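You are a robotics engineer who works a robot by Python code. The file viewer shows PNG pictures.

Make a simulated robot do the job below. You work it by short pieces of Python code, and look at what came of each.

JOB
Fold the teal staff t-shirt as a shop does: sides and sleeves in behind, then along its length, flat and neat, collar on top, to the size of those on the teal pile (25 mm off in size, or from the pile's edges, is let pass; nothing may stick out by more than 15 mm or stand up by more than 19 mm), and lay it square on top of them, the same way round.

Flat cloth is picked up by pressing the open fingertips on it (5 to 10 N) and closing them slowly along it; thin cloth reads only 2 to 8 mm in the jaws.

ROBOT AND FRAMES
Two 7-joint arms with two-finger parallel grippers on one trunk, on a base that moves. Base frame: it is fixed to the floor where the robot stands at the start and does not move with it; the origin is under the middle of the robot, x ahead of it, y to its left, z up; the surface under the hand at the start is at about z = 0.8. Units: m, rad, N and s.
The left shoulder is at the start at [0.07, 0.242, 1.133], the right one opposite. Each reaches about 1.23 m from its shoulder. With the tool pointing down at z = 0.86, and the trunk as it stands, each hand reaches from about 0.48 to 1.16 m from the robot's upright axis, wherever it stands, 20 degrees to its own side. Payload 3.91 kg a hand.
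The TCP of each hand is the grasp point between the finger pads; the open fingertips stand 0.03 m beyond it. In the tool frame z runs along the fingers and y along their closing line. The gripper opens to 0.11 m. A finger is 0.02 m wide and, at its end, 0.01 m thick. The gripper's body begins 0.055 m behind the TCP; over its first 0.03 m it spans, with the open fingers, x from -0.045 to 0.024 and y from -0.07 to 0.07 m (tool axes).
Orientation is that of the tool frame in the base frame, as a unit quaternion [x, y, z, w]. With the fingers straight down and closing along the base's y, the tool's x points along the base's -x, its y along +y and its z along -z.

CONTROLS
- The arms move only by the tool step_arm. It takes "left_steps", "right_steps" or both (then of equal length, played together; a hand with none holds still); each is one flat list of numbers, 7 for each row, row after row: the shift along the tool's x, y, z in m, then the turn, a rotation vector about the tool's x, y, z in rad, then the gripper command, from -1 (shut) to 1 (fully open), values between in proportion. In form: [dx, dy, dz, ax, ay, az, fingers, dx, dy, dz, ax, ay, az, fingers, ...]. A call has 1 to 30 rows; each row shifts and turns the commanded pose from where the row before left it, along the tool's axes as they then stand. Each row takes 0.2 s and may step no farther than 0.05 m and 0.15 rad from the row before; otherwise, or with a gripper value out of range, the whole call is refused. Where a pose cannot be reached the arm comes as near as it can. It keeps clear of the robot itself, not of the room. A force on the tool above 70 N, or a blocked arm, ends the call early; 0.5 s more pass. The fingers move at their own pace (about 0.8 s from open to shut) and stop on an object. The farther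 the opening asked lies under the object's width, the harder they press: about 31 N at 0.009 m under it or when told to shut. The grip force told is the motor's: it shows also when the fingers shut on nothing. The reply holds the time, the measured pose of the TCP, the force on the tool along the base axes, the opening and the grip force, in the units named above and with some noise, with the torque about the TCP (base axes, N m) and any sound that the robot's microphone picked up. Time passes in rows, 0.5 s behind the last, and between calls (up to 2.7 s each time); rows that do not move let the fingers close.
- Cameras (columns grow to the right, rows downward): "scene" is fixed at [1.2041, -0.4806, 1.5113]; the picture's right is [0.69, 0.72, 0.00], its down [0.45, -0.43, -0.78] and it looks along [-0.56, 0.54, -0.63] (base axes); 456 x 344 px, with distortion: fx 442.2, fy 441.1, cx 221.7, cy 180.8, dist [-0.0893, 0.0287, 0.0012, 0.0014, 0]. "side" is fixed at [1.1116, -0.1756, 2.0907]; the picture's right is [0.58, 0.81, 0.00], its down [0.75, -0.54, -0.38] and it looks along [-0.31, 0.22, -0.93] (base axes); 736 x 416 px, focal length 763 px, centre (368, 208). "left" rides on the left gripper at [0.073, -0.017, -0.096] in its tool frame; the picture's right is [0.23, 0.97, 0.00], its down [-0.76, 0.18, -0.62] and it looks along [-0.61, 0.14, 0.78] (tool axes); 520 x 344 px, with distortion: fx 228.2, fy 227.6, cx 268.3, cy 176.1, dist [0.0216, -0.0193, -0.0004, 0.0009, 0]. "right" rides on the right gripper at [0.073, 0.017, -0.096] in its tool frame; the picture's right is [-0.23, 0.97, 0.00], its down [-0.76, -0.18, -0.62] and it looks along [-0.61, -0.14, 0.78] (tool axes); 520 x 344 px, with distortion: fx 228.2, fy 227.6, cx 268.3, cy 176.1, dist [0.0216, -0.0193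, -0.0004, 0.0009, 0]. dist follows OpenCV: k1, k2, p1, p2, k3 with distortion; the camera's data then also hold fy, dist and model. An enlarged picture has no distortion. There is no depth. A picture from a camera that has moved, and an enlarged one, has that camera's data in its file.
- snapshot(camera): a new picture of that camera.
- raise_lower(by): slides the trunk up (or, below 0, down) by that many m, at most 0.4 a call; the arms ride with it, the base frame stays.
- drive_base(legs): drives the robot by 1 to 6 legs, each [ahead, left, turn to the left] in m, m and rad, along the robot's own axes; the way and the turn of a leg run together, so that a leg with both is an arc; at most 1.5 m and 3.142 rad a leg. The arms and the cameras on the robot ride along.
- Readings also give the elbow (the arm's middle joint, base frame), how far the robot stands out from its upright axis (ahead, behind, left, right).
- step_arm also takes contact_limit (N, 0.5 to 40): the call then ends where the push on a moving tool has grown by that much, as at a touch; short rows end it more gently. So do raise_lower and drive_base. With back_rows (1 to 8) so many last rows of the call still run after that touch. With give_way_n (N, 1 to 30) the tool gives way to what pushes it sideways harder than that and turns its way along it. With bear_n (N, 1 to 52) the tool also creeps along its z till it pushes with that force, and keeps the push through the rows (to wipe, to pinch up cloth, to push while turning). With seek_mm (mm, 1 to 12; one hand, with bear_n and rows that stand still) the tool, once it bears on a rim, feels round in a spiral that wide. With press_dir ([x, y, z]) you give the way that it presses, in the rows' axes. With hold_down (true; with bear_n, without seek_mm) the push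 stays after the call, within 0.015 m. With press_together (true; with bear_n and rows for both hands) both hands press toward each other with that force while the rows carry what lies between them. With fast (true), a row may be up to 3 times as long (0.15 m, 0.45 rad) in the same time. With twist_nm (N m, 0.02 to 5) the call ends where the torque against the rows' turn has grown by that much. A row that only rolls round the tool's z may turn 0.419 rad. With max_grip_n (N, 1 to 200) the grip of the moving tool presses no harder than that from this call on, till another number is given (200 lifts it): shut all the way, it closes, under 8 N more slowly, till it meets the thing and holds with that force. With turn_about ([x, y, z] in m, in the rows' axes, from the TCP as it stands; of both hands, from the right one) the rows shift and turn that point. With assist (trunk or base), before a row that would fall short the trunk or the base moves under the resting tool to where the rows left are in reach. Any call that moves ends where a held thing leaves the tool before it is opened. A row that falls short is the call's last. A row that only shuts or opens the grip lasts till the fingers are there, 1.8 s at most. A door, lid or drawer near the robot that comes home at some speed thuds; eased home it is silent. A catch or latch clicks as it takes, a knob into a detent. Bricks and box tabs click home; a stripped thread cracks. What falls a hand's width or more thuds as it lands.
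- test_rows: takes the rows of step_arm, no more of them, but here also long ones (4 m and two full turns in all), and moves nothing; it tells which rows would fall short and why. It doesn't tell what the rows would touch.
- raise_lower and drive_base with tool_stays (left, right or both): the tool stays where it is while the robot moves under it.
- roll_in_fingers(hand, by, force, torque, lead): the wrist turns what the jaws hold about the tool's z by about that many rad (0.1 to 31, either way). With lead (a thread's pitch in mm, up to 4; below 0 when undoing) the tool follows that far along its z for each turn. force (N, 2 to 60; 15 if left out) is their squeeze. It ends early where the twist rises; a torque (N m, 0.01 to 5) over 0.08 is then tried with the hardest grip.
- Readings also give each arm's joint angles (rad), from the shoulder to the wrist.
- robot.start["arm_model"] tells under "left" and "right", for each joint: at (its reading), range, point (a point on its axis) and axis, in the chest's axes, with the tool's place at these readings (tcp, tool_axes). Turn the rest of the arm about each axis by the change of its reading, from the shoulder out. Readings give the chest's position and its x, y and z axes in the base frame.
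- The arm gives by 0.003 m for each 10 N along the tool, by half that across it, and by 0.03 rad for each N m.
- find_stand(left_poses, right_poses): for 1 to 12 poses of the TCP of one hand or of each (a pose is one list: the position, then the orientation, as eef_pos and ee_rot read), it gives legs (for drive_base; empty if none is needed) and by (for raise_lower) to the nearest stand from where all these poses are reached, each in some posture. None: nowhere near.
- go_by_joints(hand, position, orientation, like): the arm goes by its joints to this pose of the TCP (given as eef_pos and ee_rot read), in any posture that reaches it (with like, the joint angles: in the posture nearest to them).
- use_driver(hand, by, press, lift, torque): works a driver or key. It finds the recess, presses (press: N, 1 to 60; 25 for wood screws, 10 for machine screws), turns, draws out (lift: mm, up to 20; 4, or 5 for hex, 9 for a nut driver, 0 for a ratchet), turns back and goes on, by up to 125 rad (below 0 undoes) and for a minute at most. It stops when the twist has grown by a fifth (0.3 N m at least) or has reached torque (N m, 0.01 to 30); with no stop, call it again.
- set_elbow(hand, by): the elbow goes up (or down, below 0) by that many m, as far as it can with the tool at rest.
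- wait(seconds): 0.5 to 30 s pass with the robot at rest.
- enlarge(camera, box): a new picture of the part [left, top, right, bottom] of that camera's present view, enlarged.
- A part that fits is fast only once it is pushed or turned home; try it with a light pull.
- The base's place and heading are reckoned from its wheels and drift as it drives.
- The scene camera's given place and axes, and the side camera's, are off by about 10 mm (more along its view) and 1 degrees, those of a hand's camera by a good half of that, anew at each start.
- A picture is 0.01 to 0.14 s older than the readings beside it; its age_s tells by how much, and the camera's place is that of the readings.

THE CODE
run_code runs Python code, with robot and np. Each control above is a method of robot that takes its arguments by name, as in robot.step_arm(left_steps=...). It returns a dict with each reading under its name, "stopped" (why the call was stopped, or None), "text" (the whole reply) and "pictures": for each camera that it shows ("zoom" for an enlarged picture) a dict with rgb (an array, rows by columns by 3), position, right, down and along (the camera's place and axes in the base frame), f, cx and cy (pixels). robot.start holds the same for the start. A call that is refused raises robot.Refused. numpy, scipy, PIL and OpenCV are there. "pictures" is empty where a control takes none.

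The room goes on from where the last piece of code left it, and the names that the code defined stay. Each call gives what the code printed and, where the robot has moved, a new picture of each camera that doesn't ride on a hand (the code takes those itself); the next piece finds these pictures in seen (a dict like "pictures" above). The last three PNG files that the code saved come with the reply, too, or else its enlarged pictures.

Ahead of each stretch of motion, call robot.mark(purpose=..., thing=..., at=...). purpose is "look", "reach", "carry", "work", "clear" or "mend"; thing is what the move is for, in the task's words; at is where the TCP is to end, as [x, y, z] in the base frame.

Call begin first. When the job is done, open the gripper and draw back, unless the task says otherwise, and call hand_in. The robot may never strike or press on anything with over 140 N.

Request:
begin()

```text
The code runs in /workdir/runs/start0.
time_s: 0.0
left_eef_pos: [0.6155, 0.3024, 1.1016]
left_ee_rot: [0.0, 1.0, 0.0, 0.0]
left_force: [0.0, 0.0, 0.0]
left_ft_torque: [0.0, 0.0, 0.0]
left_finger_gap: 0.11
left_grasp_force: 0.1
left_joint angles: [1.913, 1.115, -1.621, 2.149, -1.311, 1.698, -2.094]
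left_elbow: [0.326, 0.712, 1.222]
right_eef_pos: [0.8215, -0.3356, 1.0781]
right_ee_rot: [0.0, 1.0, 0.0, 0.0]
right_force: [0.0, 0.0, 0.0]
right_ft_torque: [0.0, 0.0, 0.0]
right_finger_gap: 0.11
right_grasp_force: 0.0
right_joint angles: [1.74, 0.909, -1.541, 1.653, 1.682, -1.719, 0.754]
right_elbow: [0.426, -0.646, 1.195]
trunk travel left (down, up): [-0.578, 0.362]
robot x, y, heading: [0.0007, 0.0029, -0.003]
stands out: [0.88, 0.27, 0.79, 0.73]
chest position: [0.0101, 0.0002, 1.1323]
chest axes: [[1.0, -0.0001, -0.0089], [0.0001, 1.0, -0.0002], [0.0089, 0.0002, 1.0]]
at 0 s; pictures: scene, side
```

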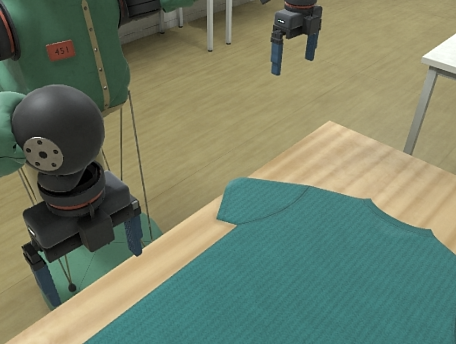

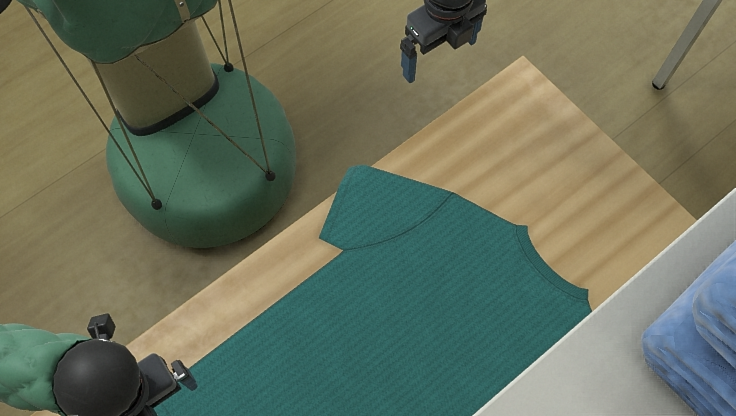

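```python
from PIL import Image
import cv2
print(robot.start.keys())
def save(p,name,s=1):
    im=Image.fromarray(np.asarray(p['rgb']).astype(np.uint8))
    if s!=1: im=im.resize((int(im.width*s),int(im.height*s)),Image.LANCZOS)
    im.save(name)
P={}
for c in ['left','right','scene','side']:
    r=robot.snapshot(camera=c)
    P[c]=r['pictures'][c]
    print(c,{k:v for k,v in P[c].items() if k!='rgb'})
save(P['left'],'l.png',2);save(P['right'],'r.png',2)
print(robot.start['arm_model'])
```

```text
dict_keys(['stopped', 'text', 'time_s', 'left_eef_pos', 'left_ee_rot', 'left_force', 'left_ft_torque', 'left_finger_gap', 'left_grasp_force', 'left_joint angles', 'left_elbow', 'right_eef_pos', 'right_ee_rot', 'right_force', 'right_ft_torque', 'right_finger_gap', 'right_grasp_force', 'right_joint angles', 'right_elbow', 'trunk travel left (down, up)', 'robot x, y, heading', 'stands out', 'chest position', 'chest axes', 'pictures', 'arm_model'])
left {'position': array([0.543 , 0.2853, 1.1971]), 'right': array([-2.286e-01,  9.735e-01, -4.000e-04]), 'down': array([0.761 , 0.1789, 0.6237]), 'along': array([ 0.6071,  0.1422, -0.7818]), 'f': 228.2, 'cx': 268.3, 'cy': 176.1, 'fy': 227.6, 'dist': array([ 0.0216, -0.0193, -0.0004,  0.0009,  0.    ]), 'model': 'radial', 'age_s': 0.094}
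right {'position': array([ 0.7491, -0.3188,  1.1743]), 'right': array([ 2.271e-01,  9.739e-01, -5.000e-04]), 'down': array([ 0.7611, -0.1772,  0.624 ]), 'along': array([ 0.6076, -0.1421, -0.7814]), 'f': 228.2, 'cx': 268.3, 'cy': 176.1, 'fy': 227.6, 'dist': array([ 0.0216, -0.0193, -0.0004,  0.0009,  0.    ]), 'model': 'radial', 'age_s': 0.092}
scene {'position': array([ 1.2041, -0.4806,  1.5113]), 'right': array([0.6912, 0.7226, 0.    ]), 'down': array([ 0.4526, -0.433 , -0.7795]), 'along': array([-0.5633,  0.5389, -0.6263]), 'f': 442.2, 'cx': 221.7, 'cy': 180.8, 'fy': 441.1, 'dist': array([-0.0893,  0.0287,  0.0012,  0.0014,  0.    ]), 'model': 'radial', 'age_s': 0.114}
side {'position': array([ 1.1116, -0.1756,  2.0907]), 'right': array([0.5826, 0.8127, 0.    ]), 'down': array([ 0.7531, -0.5399, -0.3759]), 'along': array([-0.3055,  0.219 , -0.9267]), 'f': 762.9, 'cx': 368.0, 'cy': 208.0, 'age_s': 0.098}
{'left': {'at': [1.91271, 1.11492, -1.62089, 2.14833, -1.31074, 1.6989, -2.0944], 'range': [[-1.15192, 2.96706], [-0.40143, 2.56563], [-2.56563, 2.56563], [0.03491, 2.51327], [-2.86234, 2.86234], [-2.00713, 2.00713], [-3.00197, 3.00197]], 'point': [[0.0599, 0.1556, 0.0013], [0.0599, 0.2422, 0.0013], [0.1269, 0.3879, 0.0259], [0.3154, 0.7115, 0.093], [0.4246, 0.5933, 0.1247], [0.5924, 0.3018, 0.1709], [0.5933, 0.3019, 0.1159]], 'axis': [[0.0, -1.0, -0.0002], [-0.3438, -0.0002, 0.9391], [-0.4135, -0.8978, -0.1516], [0.3011, 0.0222, -0.9533], [-0.4942, 0.8586, -0.1361], [0.8655, 0.5006, 0.0154], [-0.0175, -0.0005, 0.9998]], 'slides': [False, False, False, False, False, False, False], 'tcp': [0.5957, 0.3019, -0.019], 'tool_axes': [[-0.9998, -0.0007, -0.0175], [-0.0008, 1.0, 0.0005], [0.0175, 0.0005, -0.9998]]}, 'right': {'at': [1.74027, 0.90932, -1.54095, 1.65335, 1.68285,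 -1.71863, 0.75433], 'range': [[-1.15192, 2.96706], [-0.40143, 2.56563], [-2.56563, 2.56563], [0.03491, 2.51327], [-2.86234, 2.86234], [-2.00713, 2.00713], [-3.00197, 3.00197]], 'point': [[0.0599, -0.1561, 0.0012], [0.0599, -0.2428, 0.0012], [0.158, -0.3708, 0.0189], [0.4154, -0.6467, 0.0664], [0.5549, -0.5659, 0.0965], [0.7988, -0.3361, 0.1508], [0.7998, -0.3361, 0.0958]], 'axis': [[0.0, -1.0, -0.0002], [0.1775, 0.0002, -0.9841], [0.6046, -0.7891, 0.1089], [-0.2006, -0.0186, 0.9795], [0.7184, 0.677, 0.16], [0.6843, -0.7291, 0.0122], [0.0177, 0.0, -0.9998]], 'slides': [False, False, False, False, False, False, False], 'tcp': [0.8022, -0.3361, -0.0392], 'tool_axes': [[-0.9998, 0.0005, -0.0177], [0.0005, 1.0, 0.0], [0.0177, 0.0, -0.9998]]}}
at 0 s; pictures: l.png, r.png
```

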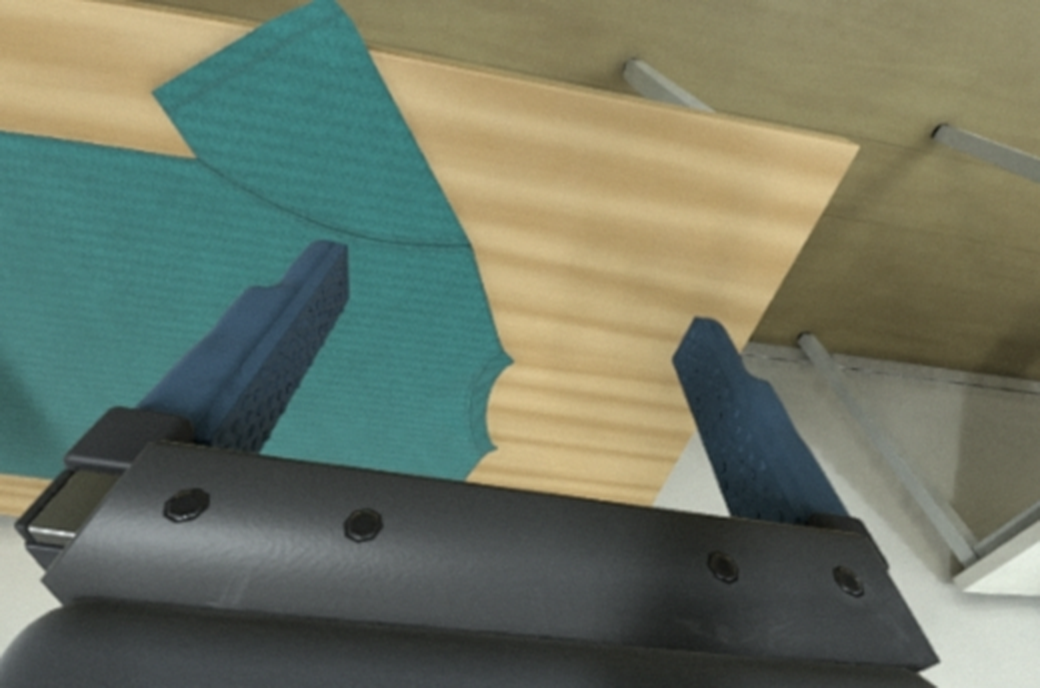

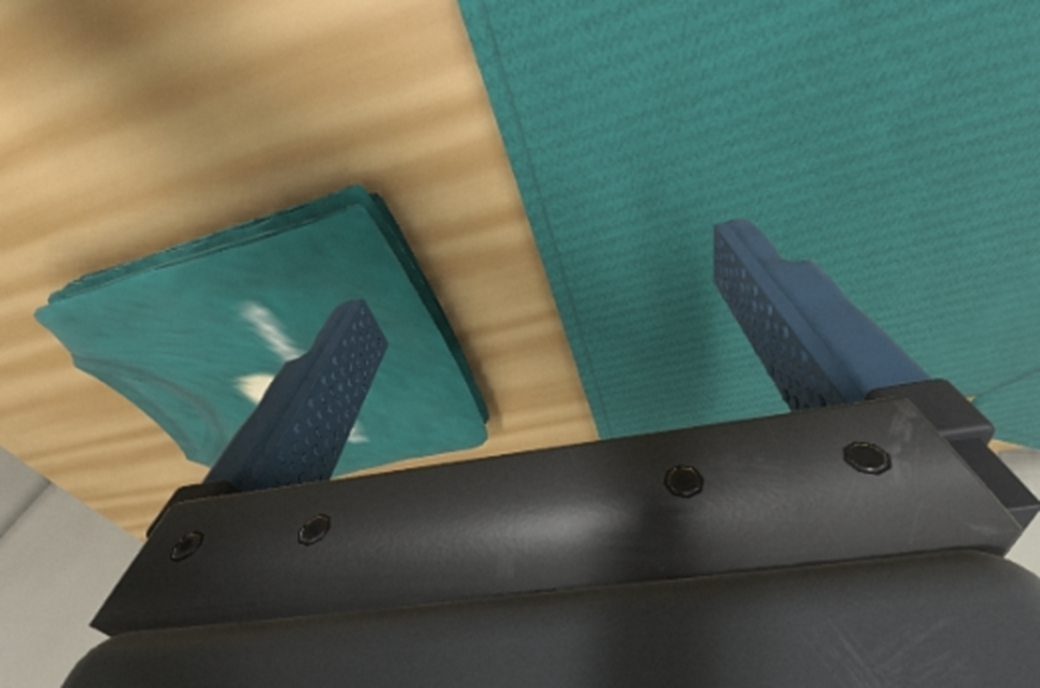

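```python
def proj(p,X):
    X=np.asarray(X,float); d=X-np.asarray(p['position'])
    x=d@np.asarray(p['right']); y=d@np.asarray(p['down']); z=d@np.asarray(p['along'])
    zz=np.where(z>1e-3,z,1e-3)
    a=x/zz;b=y/zz
    r2=a*a+b*b
    bad=(z<=1e-3)
    if 'dist' in p and p['dist'] is not None:
        k1,k2,p1,p2,k3=p['dist']
        f=1+k1*r2+k2*r2**2+k3*r2**3
        a,b=a*f+2*p1*a*b+p2*(r2+2*a*a), b*f+p1*(r2+2*b*b)+2*p2*a*b
        bad=bad|(r2>3)
    u=p['f']*a+p['cx']; v=p.get('fy',p['f'])*b+p['cy']
    u=np.where(bad,-1e4,u);v=np.where(bad,-1e4,v)
    return np.stack([u,v],-1)
def ray(p,u,v):
    K=np.array([[p['f'],0,p['cx']],[0,p.get('fy',p['f']),p['cy']],[0,0,1.]])
    D=np.asarray(p['dist'],float) if 'dist' in p and p['dist'] is not None else np.zeros(5)
    a,b=cv2.undistortPoints(np.array([[[u,v]]],float),K,D)[0,0]
    d=a*np.asarray(p['right'])+b*np.asarray(p['down'])+np.asarray(p['along'])
    return d/np.linalg.norm(d)
def back(p,u,v,z=0.8):
    d=ray(p,u,v);o=np.asarray(p['position']);return o+d*(z-o[2])/d[2]
def ortho(p,z=0.8,xr=(0.35,1.4),yr=(-1.0,0.7),res=0.0015,grid=0.1):
    # image: up=+x, left=+y
    xs=np.arange(xr[1],xr[0],-res); ys=np.arange(yr[1],yr[0],-res)
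    Xg,Yg=np.meshgrid(xs,ys,indexing='ij')
    uv=proj(p,np.stack([Xg,Yg,np.full_like(Xg,z)],-1)).astype(np.float32)
    im=cv2.remap(np.ascontiguousarray(p['rgb']).astype(np.uint8),uv[...,0],uv[...,1],cv2.INTER_CUBIC)
    if grid:
        ov=im.copy()
        for x in np.arange(np.ceil(xr[0]/grid)*grid,xr[1],grid):
            r=int(round((xr[1]-x)/res)); cv2.line(ov,(0,r),(im.shape[1],r),(255,255,255),1)
        for y in np.arange(np.ceil(yr[0]/grid)*grid,yr[1],grid):
            c=int(round((yr[1]-y)/res)); cv2.line(ov,(c,0),(c,im.shape[0]),(255,255,255),1)
        im=cv2.addWeighted(im,0.7,ov,0.3,0)
        for x in np.arange(np.ceil(xr[0]/grid)*grid,xr[1],grid):
            r=int(round((xr[1]-x)/res)); cv2.putText(im,'%.2f'%x,(2,r-2),0,0.4,(255,255,0),1)
        for y in np.arange(np.ceil(yr[0]/grid)*grid,yr[1],grid):
            c=int(round((yr[1]-y)/res)); cv2.putText(im,'%.2f'%y,(c+2,12),0,0.4,(255,255,0),1)
    return im
def sv(im,n): Image.fromarray(im).save(n)
for c in ['left','right','side']: sv(ortho(P[c]),'o_'+c+'.png')
```

```text
at 0 s; pictures: o_left.png, o_right.png, o_side.png
```

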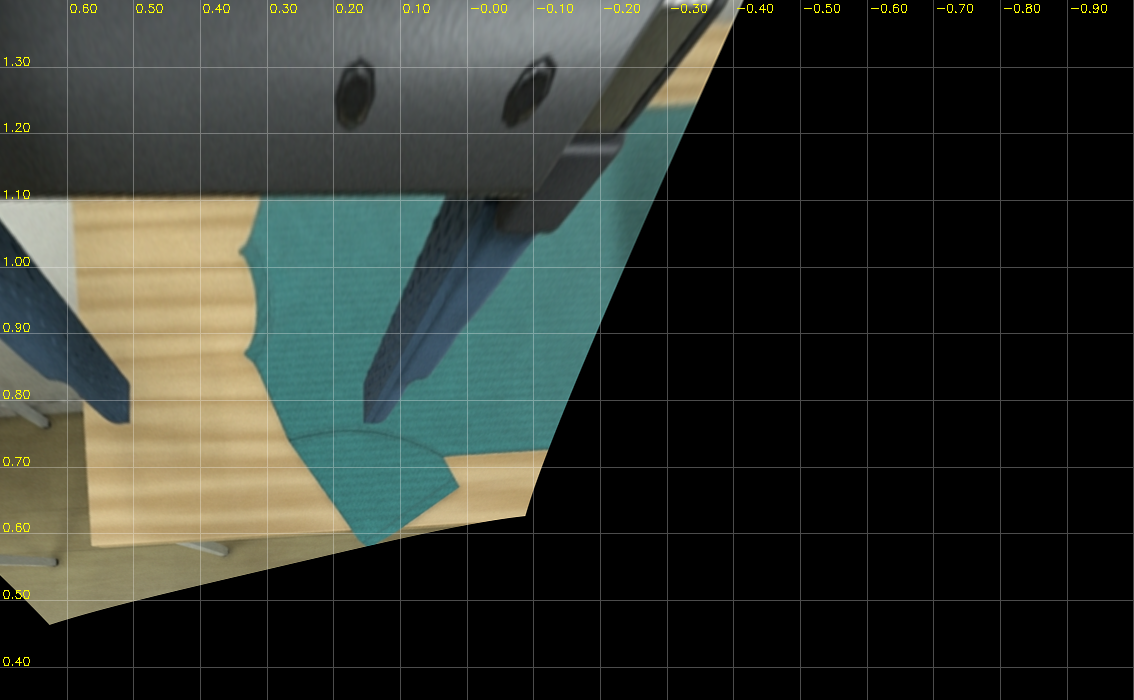

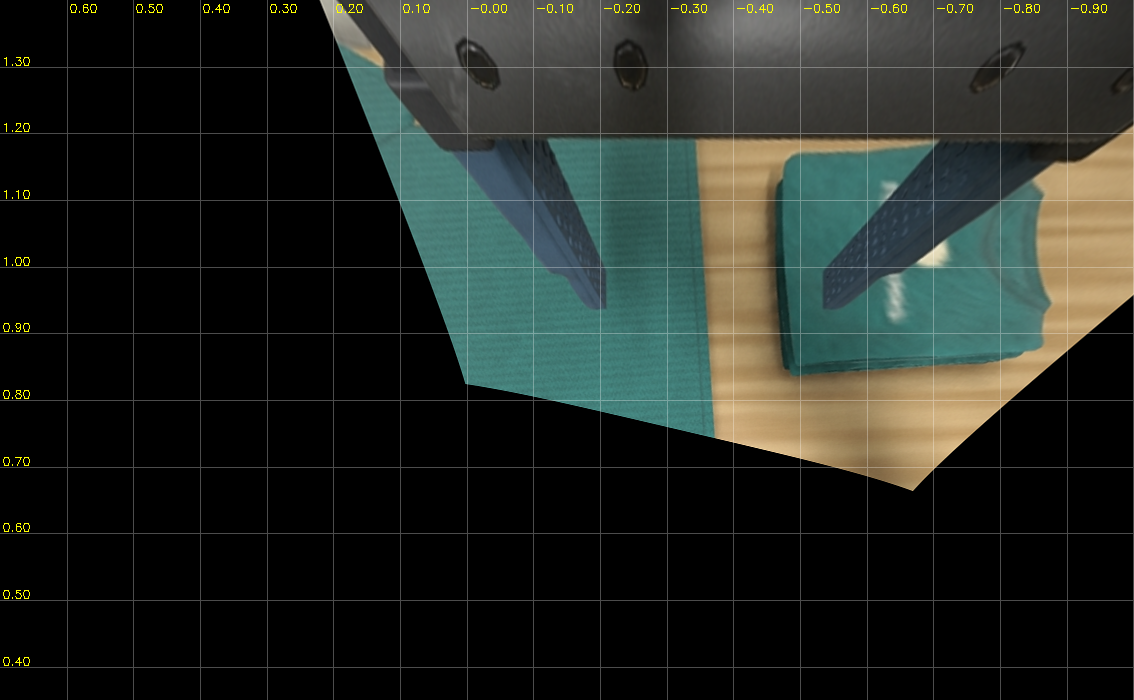

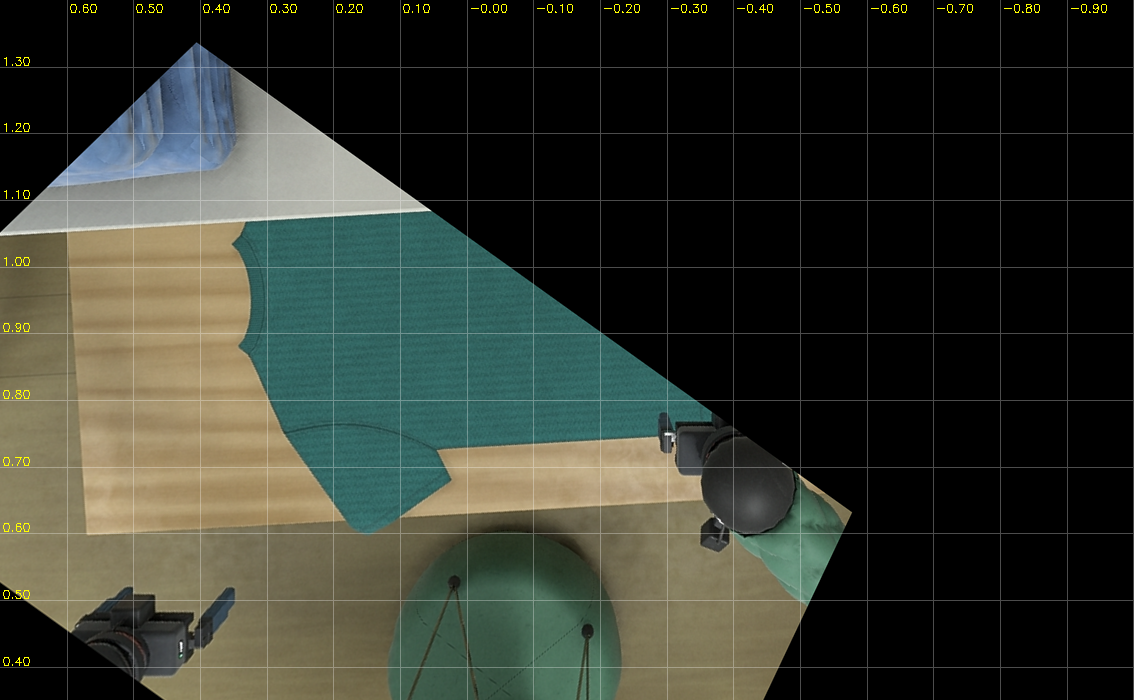

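```python
Z={}
r=robot.enlarge(camera='right',box=[0,70,270,250]); Z['pile']=r['pictures']['zoom']; print({k:v for k,v in Z['pile'].items() if k!='rgb'},Z['pile']['rgb'].shape)
save(Z['pile'],'z1.png')
r=robot.enlarge(camera='side',box=[436,150,736,416]); save(r['pictures']['zoom'],'z2.png')
sv(ortho(P['scene']),'o_scene.png')
```

```text
{'position': array([ 0.7491, -0.3188,  1.1743]), 'right': array([ 2.271e-01,  9.739e-01, -5.000e-04]), 'down': array([ 0.7611, -0.1772,  0.624 ]), 'along': array([ 0.6076, -0.1421, -0.7814]), 'f': 430.6, 'cx': 516.8, 'cy': 204.4, 'age_s': 0.092} (347, 520, 3)
at 0 s; pictures: z1.png, z2.png, o_scene.png
```

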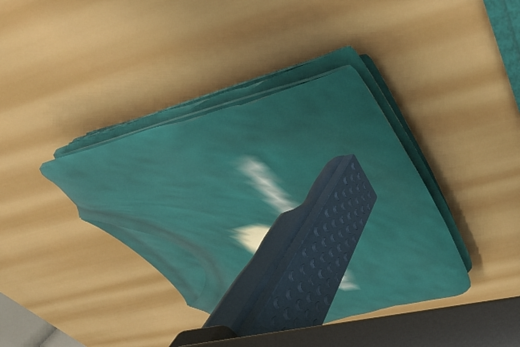

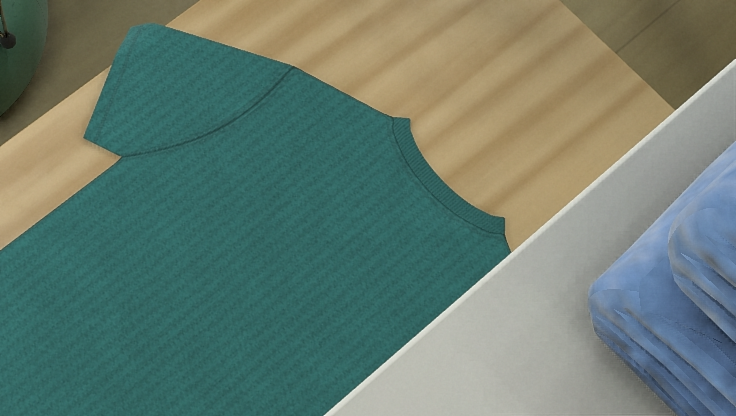

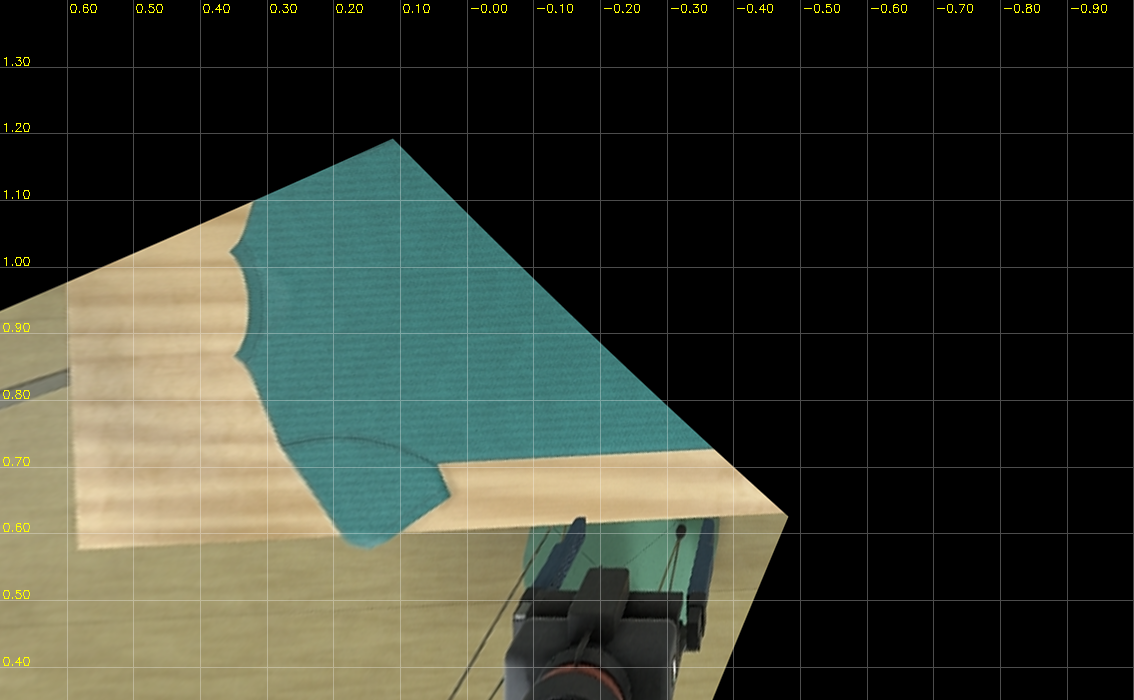

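```python
from scipy.spatial.transform import Rotation as Rot, Slerp
S=robot.start
def pose(r,h): return np.array(r[h+'_eef_pos'],float), Rot.from_quat(r[h+'_ee_rot']).as_matrix()
def zoom(c,box):
    r=robot.enlarge(camera=c,box=[int(b) for b in box]); return r['pictures']['zoom']
tiles=[]
for h in ['left','right']:
    p,R=pose(S,h)
    row=[]
    for sg in (-1,1):
        c=p+R@np.array([0,sg*0.06,0.022]); uv=proj(P[h],c)
        z=zoom(h,[uv[0]-45,uv[1]-30,uv[0]+45,uv[1]+30])
        im=np.ascontiguousarray(z['rgb']).copy()
        for xx in (-0.01,0.01):
            for yy in (0.055,0.065):
                q=proj(z,p+R@np.array([xx,sg*yy,0.03])); cv2.circle(im,(int(q[0]),int(q[1])),3,(255,0,0),-1)
        Z[h,sg]=z
        row.append(im[:344,:516]); print(h,sg,z['rgb'].shape,z['f'])
    tiles.append(np.hstack(row))
sv(np.vstack(tiles),'f.png')
```

```text
left -1 (347, 520, 3) 1317.7
left 1 (347, 520, 3) 1317.7
right -1 (347, 520, 3) 1315.8
right 1 (347, 520, 3) 1317.7
at 0 s; pictures: f.png
```

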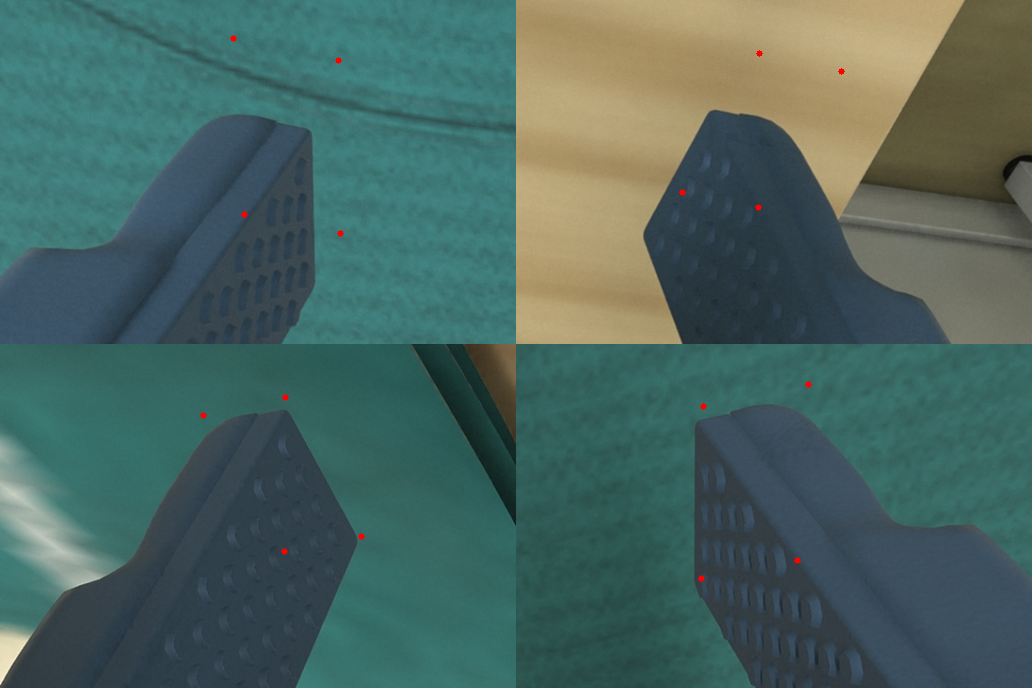

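```python
feat0={'left':{'A':(0.868,0.335),'B':(1.022,0.342),'C':(0.738,0.268),'D':(0.715,0.036),'E':(0.67,0.012),'F':(0.582,0.563)},
'side':{'A':(0.88,0.342),'B':(1.035,0.352),'C':(0.75,0.275),'D':(0.726,0.046),'E':(0.68,0.024),'F':(0.598,0.57)},
'scene':{'A':(0.866,0.348),'B':(1.022,0.356),'C':(0.732,0.28),'D':(0.704,0.044),'E':(0.657,0.025),'F':(0.576,0.582)}}
ZZ={}
def tile(z,n=200):
    im=np.ascontiguousarray(z['rgb']); return im
rows=[]
for c in feat0:
    row=[]
    for k,(x,y) in feat0[c].items():
        uv=proj(P[c],np.array([x,y,0.8]))
        H,W=P[c]['rgb'].shape[:2]
        w=W/6/2;hh=H/6/2
        u0=min(max(uv[0],w),W-w-1);v0=min(max(uv[1],hh),H-hh-1)
        z=zoom(c,[u0-w,v0-hh,u0+w+1,v0+hh+1])
        q=proj(z,np.array([x,y,0.8])).round().astype(int)
        pad=cv2.copyMakeBorder(np.ascontiguousarray(z['rgb']),100,100,100,100,cv2.BORDER_CONSTANT)
        t=pad[q[1]+50:q[1]+150,q[0]+50:q[0]+150]
        t=cv2.resize(t,(200,200),interpolation=cv2.INTER_CUBIC)
        ZZ[c,k]=(z,q-50)
        row.append(t)
    rows.append(np.hstack(row))
sv(np.vstack(rows),'f.png')
```

```text
at 0 s; pictures: f.png
```

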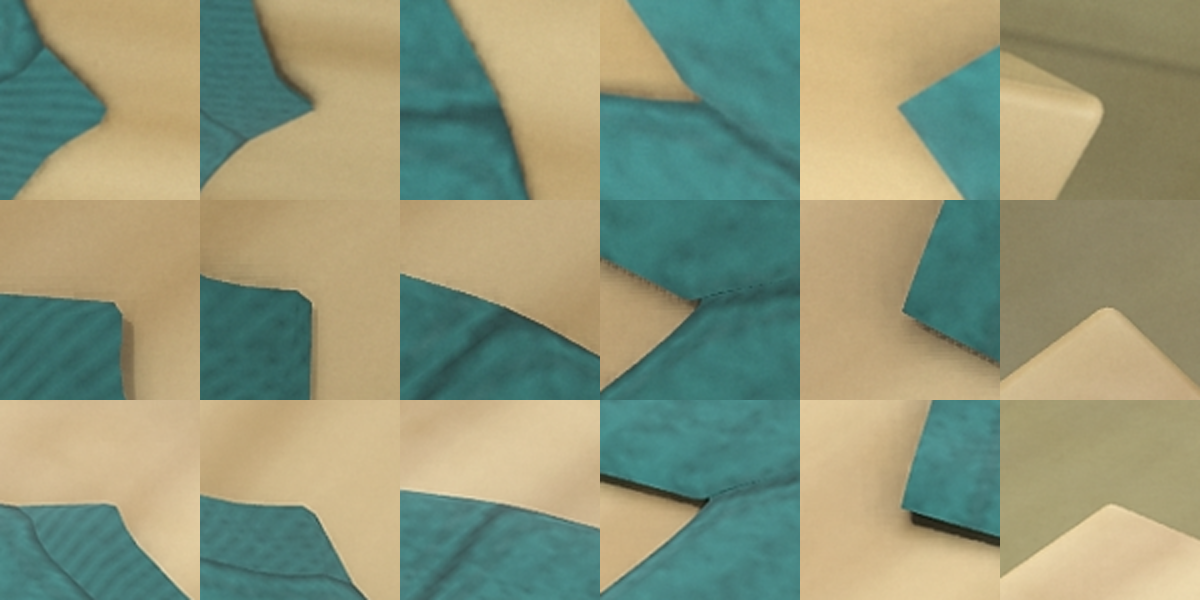

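```python
from scipy.optimize import least_squares
pick={'left':{'A':(106,112),'B':(114,105),'C':(104,115),'D':(102,100),'E':(98,107),'F':(103,113)},
'side':{'A':(119,107),'B':(106,96),'C':(108,109),'D':(102,101),'E':(103,112),'F':(108,107)},
'scene':{'A':(114,105),'B':(109,108),'C':(104,106),'D':(109,99),'E':(102,108),'F':(111,104)}}
OBS=[] # (cam, picture, toolR or None, key or xyz, uv, sigma_rad)
TR={h:pose(S,h) for h in ['left','right']}
for c in pick:
    for k,(u,v) in pick[c].items():
        z,o=ZZ[c,k]
        OBS.append((c,z,k,np.array([o[0]+(u+.5)/2-.5,o[1]+(v+.5)/2-.5]),0.001))
fing={('left',-1):[(312,130),(315,287)],('left',1):[(196,109),(127,236)],('right',-1):[(287,65),(359,197)],('right',1):[(179,78),(179,244)]}
for (h,sg),l in fing.items():
    p,R=TR[h]
    for xx,uv in zip((0.0095,-0.0095),l):
        OBS.append((h,Z[h,sg],p+R@np.array([xx,sg*0.055,0.0297]),np.array(uv,float),0.004))
CAL={c:np.zeros(6) for c in ['left','right','side','scene']}
def corr(p,c,x=None):
    x=CAL[c] if x is None else x
    M=np.stack([p['right'],p['down'],p['along']],1)
    M2=M@Rot.from_rotvec(x[3:]).as_matrix()
    q=dict(p);q['position']=np.asarray(p['position'])+M@x[:3];q['right'],q['down'],q['along']=M2.T
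    return q
PT={k:np.array([*v,0.803]) for k,v in feat0['left'].items()}
ZPRI={k:0.003 for k in PT}; ZPRI['F']=0.0   # height above the table for points known to lie on it
ZT=[0.8,0.01]
def bundle():
    global ztab
    cams=list(CAL);keys=list(PT)
    x0=np.concatenate([CAL[c] for c in cams]+[PT[k] for k in keys]+[[ZT[0]]])
    def f(x):
        C={c:x[6*i:6*i+6] for i,c in enumerate(cams)}
        Q={k:x[24+3*i:27+3*i] for i,k in enumerate(keys)}
        res=[]
        for c,z,k,uv,s in OBS:
            X=Q[k] if isinstance(k,str) else k
            res+=list((proj(corr(z,c,C[c]),X)-uv)/z['f']/s)
        for c in cams:
            sc=1 if c in('side','scene') else 0.55
            res+=list(C[c]/np.array([.007,.007,.012,.012,.012,.012])/sc)
        for k in keys:
            if k in ZPRI: res.append((Q[k][2]-x[-1]-ZPRI[k])/0.0015)
        res.append((x[-1]-ZT[0])/ZT[1])
        return np.array(res)
    s=least_squares(f,x0,x_scale=0.01,loss='soft_l1',f_scale=2)
    x=s.x
    for i,c in enumerate(cams): CAL[c]=x[6*i:6*i+6]; print(c,CAL[c].round(4))
    for i,k in enumerate(keys): PT[k]=x[24+3*i:27+3*i]; print(k,PT[k].round(4))
    ztab=x[-1]; print('ztab',ztab,'rms',np.sqrt(np.mean(s.fun**2)),'max',np.abs(s.fun).max())
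bundle()
ims=[ortho(corr(P[c],c),z=ztab+0.003,xr=(0.5,1.4),yr=(-0.9,0.65),res=0.00125) for c in ['left','right','side','scene']]
sv(((ims[0].astype(float)+ims[2]+ims[3])/3).astype(np.uint8),'a.png'); sv(ims[1],'b.png')
```

```text
left [ 0.0033 -0.0062 -0.0034 -0.0051  0.0034  0.0031]
right [ 0.0004 -0.0007 -0.0013  0.0005  0.     -0.0011]
side [-0.0024 -0.0004 -0.0064  0.0078 -0.0085  0.0011]
scene [ 0.0022  0.0028  0.0135 -0.003  -0.0037 -0.0069]
A [0.8657 0.3406 0.799 ]
B [1.019  0.3493 0.7994]
C [0.7344 0.2726 0.7991]
D [0.7081 0.0409 0.7996]
E [0.6639 0.0175 0.801 ]
F [0.578  0.5713 0.7964]
ztab 0.7965635100166928 rms 0.3974965025274568 max 1.6081954746953735
at 0 s; pictures: a.png, b.png
```

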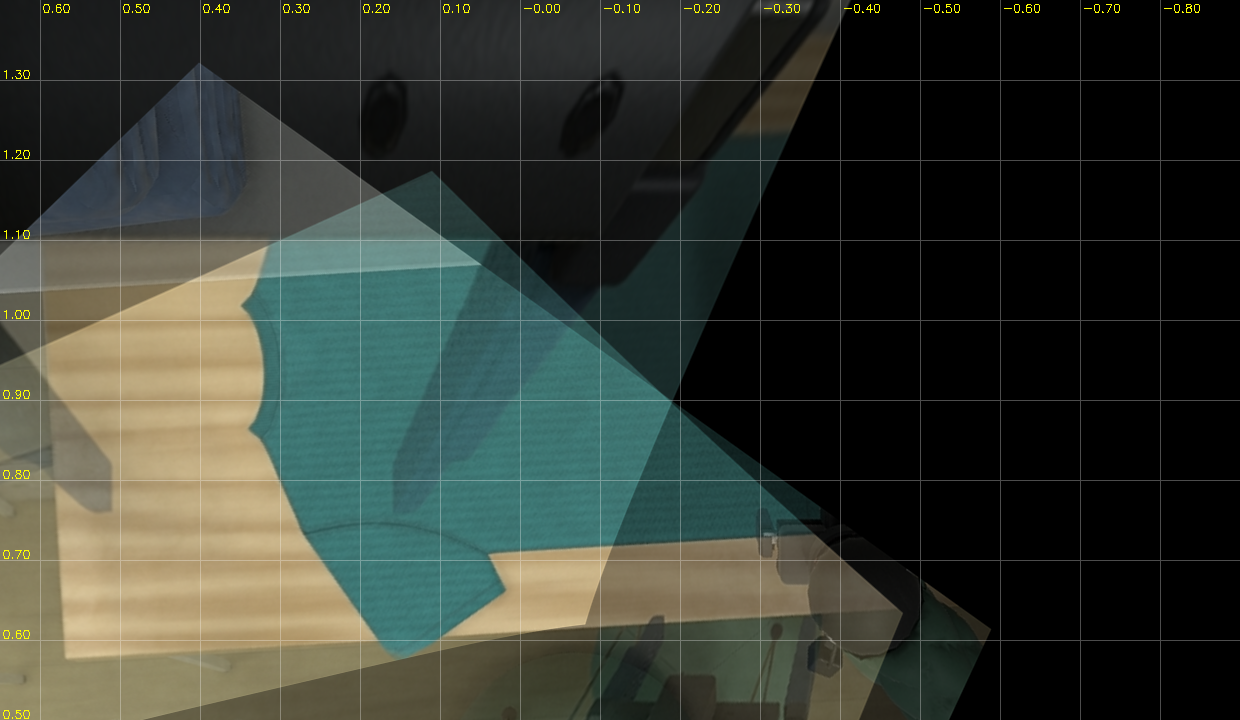

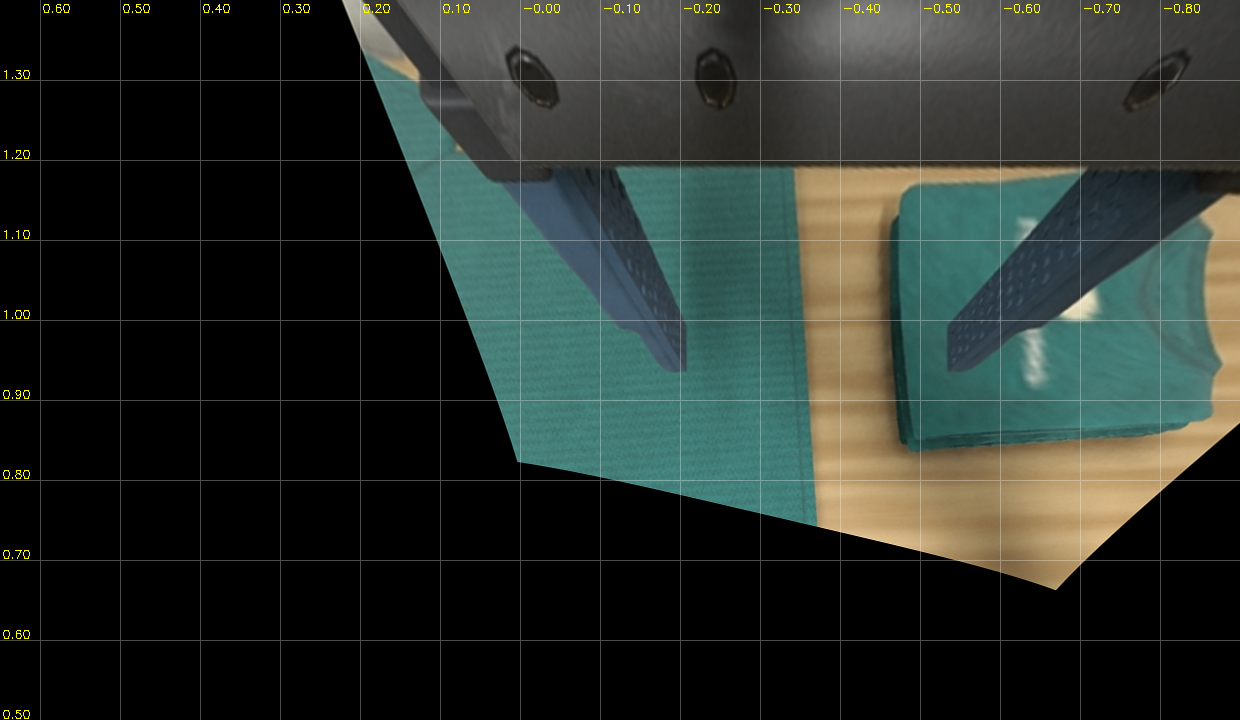

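```python
TH=0.057
U=np.array([np.cos(TH),np.sin(TH),0]);V=np.array([-np.sin(TH),np.cos(TH),0]);EZ=np.array([0,0,1.])
O=np.array([0.9424,0.345,0])
def W(u,v,z): return O+u*U+v*V+z*EZ
def uvz(X): d=np.asarray(X)-O; return np.array([d@U,d@V,X[2]])
R0=np.diag([-1.,1,-1])
def Rz(a): return Rot.from_rotvec([0,0,a]).as_matrix()
def Rax(ax,a): ax=np.asarray(ax,float); return Rot.from_rotvec(ax/np.linalg.norm(ax)*a).as_matrix()
def Ryaw(deg): return Rz(np.radians(deg)+TH)@R0
def gcmd(w): return float(np.clip(w/0.055-1,-1,1))
last=S
def rows(p,R,path):
    out=[]
    for q,Q,g in path:
        out+=list(R.T@(q-p))+list(Rot.from_matrix(R.T@Q).as_rotvec())+[g]
        p,R=q,Q
    return [float(x) for x in out]
def ease(t): return t*t*(3-2*t)
def show(r):
    print('t',r['time_s'],'stopped:',r['stopped'])
    for h in ['left','right']:
        p,R=pose(r,h)
        print(h,'pos',p.round(4),'uvz',uvz(p).round(4),'tip',uvz(p+0.03*R[:,2]).round(4),'F',r[h+'_force'],'gap',r[h+'_finger_gap'],'grip',r[h+'_grasp_force'],'q',r[h+'_joint angles'],'elb',r[h+'_elbow'])
    print('base',r['robot x, y, heading'],'chest',r['chest position'])
def tr(h,path,r=None):
    p,R=pose(r or last,h)
    t=robot.test_rows(**{h+'_steps':rows(p,R,path)}); return t['text']
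pL=W(-0.322,-0.22,0.83); pR=W(-0.222,-0.68,0.83)
for h,pp,yaws in [('left',pL,[(123,57),(-57,-123)]),('right',pR,[(-90,-90),(90,90)])]:
    for y0,y1 in yaws:
        e=uvz(pp); pe=W(-0.285-e[0],e[1],0.84); pm=W(-0.1425,e[1],0.83+(-0.1425-e[0]))
        for tilt in (0,30,45):
            Re=Ryaw(y1); ax=Re[:,0]*np.sign(Re[:,0]@V); Re=Rax(ax,np.radians(tilt))@Re
            print(h,y0,y1,tilt,Re[:,2].round(2),tr(h,[(pp+0.05*EZ,Ryaw(y0),0),(pp,Ryaw(y0),0),(pm,Ryaw((y0+y1)/2),0),(pe,Re,0)]))
```

```text
left 123 57 0 [ 0.  0. -1.] every row is in reach
left 123 57 30 [-0.43  0.25 -0.87] every row is in reach
left 123 57 45 [-0.61  0.35 -0.71] left hand would fall short: row 4 (row 4: joint 3, 6 at its end (1 is at the shoulder); short by 0.021 m and 0.087 rad; no clear posture reaches the last pose from here; it does with the base 0.1 m ahead and 0.0 to the left; with assist the robot looks for a place from which the rows are in reach)
left -57 -123 0 [ 0.  0. -1.] left hand would fall short: row 3, 4 (row 3: joint 7 at its end (1 is at the shoulder); short by 0.169 m and 0.384 rad; another posture of the arm reaches the last pose; with assist the robot looks for a place from which the rows are in reach)
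left -57 -123 30 [-0.43  0.25 -0.87] left hand would fall short: row 3, 4 (row 3: joint 7 at its end (1 is at the shoulder); short by 0.169 m and 0.384 rad; another posture of the arm reaches the last pose; with assist the robot looks for a place from which the rows are in reach)
left -57 -123 45 [-0.61  0.35 -0.71] left hand would fall short: row 3, 4 (row 3: joint 7 at its end (1 is at the shoulder); short by 0.169 m and 0.384 rad; no clear posture reaches the last pose from here; it does with the base 0.1 m ahead and 0.0 to the left; with assist the robot looks for a place from which the rows are in reach)
right -90 -90 0 [ 0.  0. -1.] every row is in reach
right -90 -90 30 [-0.5  -0.03 -0.87] every row is in reach
right -90 -90 45 [-0.71 -0.04 -0.71] every row is in reach
right 90 90 0 [ 0.  0. -1.] every row is in reach
right 90 90 30 [-0.5  -0.03 -0.87] every row is in reach
right 90 90 45 [-0.71 -0.04 -0.71] every row is in reach
at 0 s; pictures: scene, side
```

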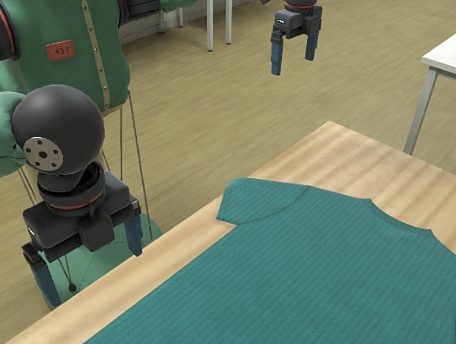

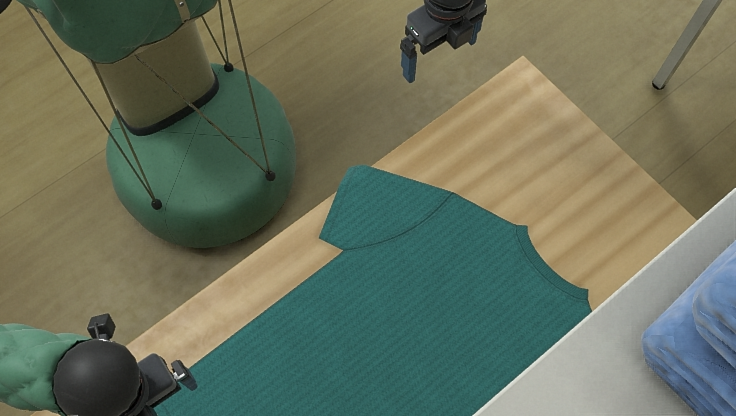

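```python
ims=[]
for c,w in [('left',60),('side',62),('scene',50)]:
    uv=proj(P[c],np.array([0.62,0.125,0.8]))
    H,Wd=P[c]['rgb'].shape[:2]; hh=w*H/Wd
    v0=max(uv[1],hh)
    z=zoom(c,[uv[0]-w,v0-hh,uv[0]+w,v0+hh]); Z['tip',c]=z
    im=np.zeros((416,736,3),np.uint8); a=z['rgb'][:416,:736]; im[:a.shape[0],:a.shape[1]]=a
    ims.append(im)
def ortho2(p,z,ur,vr,res=0.001,grid=0.05):
    us=np.arange(ur[1],ur[0],-res); vs=np.arange(vr[1],vr[0],-res)
    Ug,Vg=np.meshgrid(us,vs,indexing='ij')
    X=O+Ug[...,None]*U+Vg[...,None]*V+z*EZ
    uv=proj(p,X).astype(np.float32)
    im=cv2.remap(np.ascontiguousarray(p['rgb']).astype(np.uint8),uv[...,0],uv[...,1],cv2.INTER_CUBIC)
    if grid:
        ov=im.copy()
        gu=np.arange(np.ceil(ur[0]/grid)*grid,ur[1],grid);gv=np.arange(np.ceil(vr[0]/grid)*grid,vr[1],grid)
        for x in gu: r=int(round((ur[1]-x)/res)); cv2.line(ov,(0,r),(im.shape[1],r),(255,255,255),1)
        for y in gv: c=int(round((vr[1]-y)/res)); cv2.line(ov,(c,0),(c,im.shape[0]),(255,255,255),1)
        im=cv2.addWeighted(im,0.75,ov,0.25,0)
        for x in gu: r=int(round((ur[1]-x)/res)); cv2.putText(im,'%.2f'%x,(2,r-2),0,0.38,(255,255,0),1)
        for y in gv: c=int(round((vr[1]-y)/res)); cv2.putText(im,'%.2f'%y,(c+2,12),0,0.38,(255,255,0),1)
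    return im
sv(np.vstack(ims),'a.png')
sv(np.hstack([ortho2(corr(Z['tip',c],c),0.8,(-0.42,-0.24),(-0.34,-0.1),0.0005) for c in ['left','side','scene']]),'b.png')
```

```text
at 0 s; pictures: a.png, b.png
```

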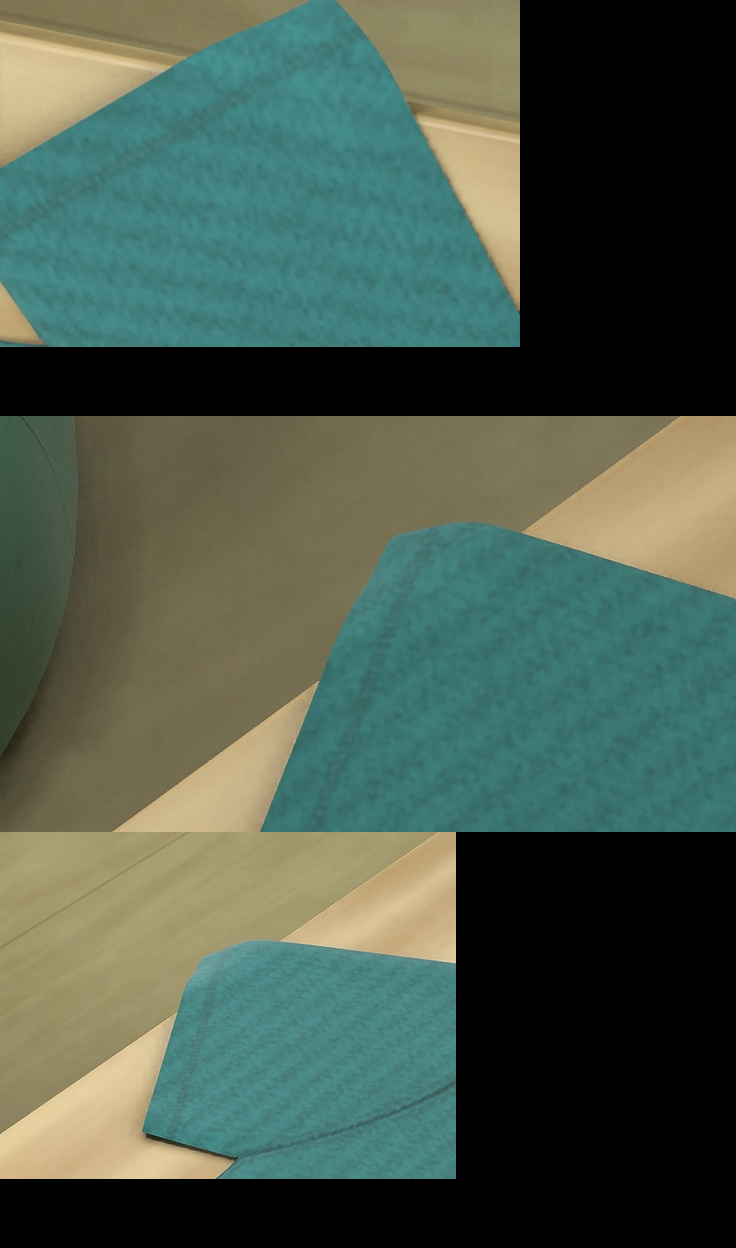

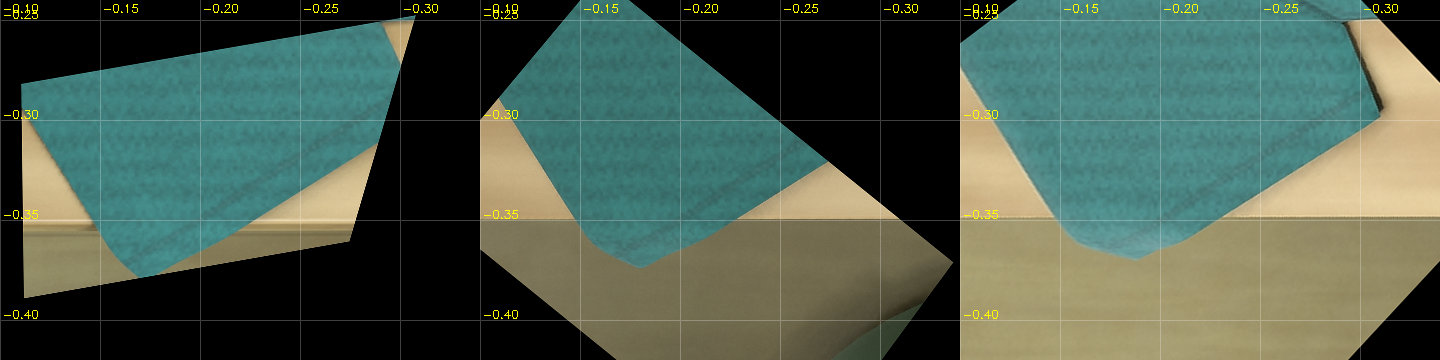

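```python
def prof(n,a=0.25):
    t=(np.arange(n)+0.5)/n; w=np.minimum(1,np.minimum(t,1-t)/a*0.85+0.15); return np.cumsum(w)/w.sum()
def seg(p,R,q,Q,g0,g1,n,via=None):
    rv=Rot.from_matrix(Q@R.T).as_rotvec(); out=[]
    for s in prof(n):
        x=p+(q-p)*s if via is None else (1-s)**2*p+2*s*(1-s)*via+s*s*q
        out.append((x,Rot.from_rotvec(rv*s).as_matrix()@R,g0+(g1-g0)*s))
    return out
LOG=[]
def go(L=None,Rr=None,**kw):
    global last
    a={}
    if L is not None: a['left_steps']=rows(*pose(last,'left'),L)
    if Rr is not None: a['right_steps']=rows(*pose(last,'right'),Rr)
    last=robot.step_arm(**a,**kw); LOG.append(last); show(last); return last
def snap(*cs):
    d={c:robot.snapshot(camera=c)['pictures'][c] for c in cs}; return d
gL=W(-0.316,-0.208,0.83); gR=W(-0.220,-0.682,0.83)
robot.mark(purpose='reach',thing='near sleeve and near hem corner of the teal t-shirt',at=[float(x) for x in gL])
pl,Rl=pose(last,'left');pr,Rr_=pose(last,'right')
L=seg(pl,Rl,gL+0.10*EZ,Ryaw(107),1,gcmd(0.04),17)
Rr=seg(pr,Rr_,gR+0.16*EZ,Ryaw(-90),1,gcmd(0.07),17)
go(L,Rr)
P1=snap('left','right','side','scene'); r1=last
save(P1['left'],'l.png',2);save(P1['right'],'r.png',2)
```

```text
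t 4.7 stopped: None
left pos [0.6374 0.1194 0.932 ] uvz [-0.3174 -0.2079  0.932 ] tip [-0.3175 -0.2078  0.902 ] F [0.2, 0.1, -0.2] gap 0.0409 grip 0.1 q [1.758, 0.768, -1.798, 2.128, -1.515, 1.419, 0.124] elb [0.478, 0.592, 1.202]
right pos [ 0.7609 -0.3492  0.9907] uvz [-0.2208 -0.6827  0.9907] tip [-0.2208 -0.6827  0.9607] F [-0.2, 0.1, 0.2] gap 0.0709 grip 0.1 q [1.677, 1.025, -1.604, 1.84, 1.632, -1.607, 2.33] elb [0.381, -0.685, 1.1651]
base [0.0007, 0.0029, -0.003] chest [0.0105, -0.0013, 1.1325]
at 5 s; pictures: scene, side, l.png, r.png
```

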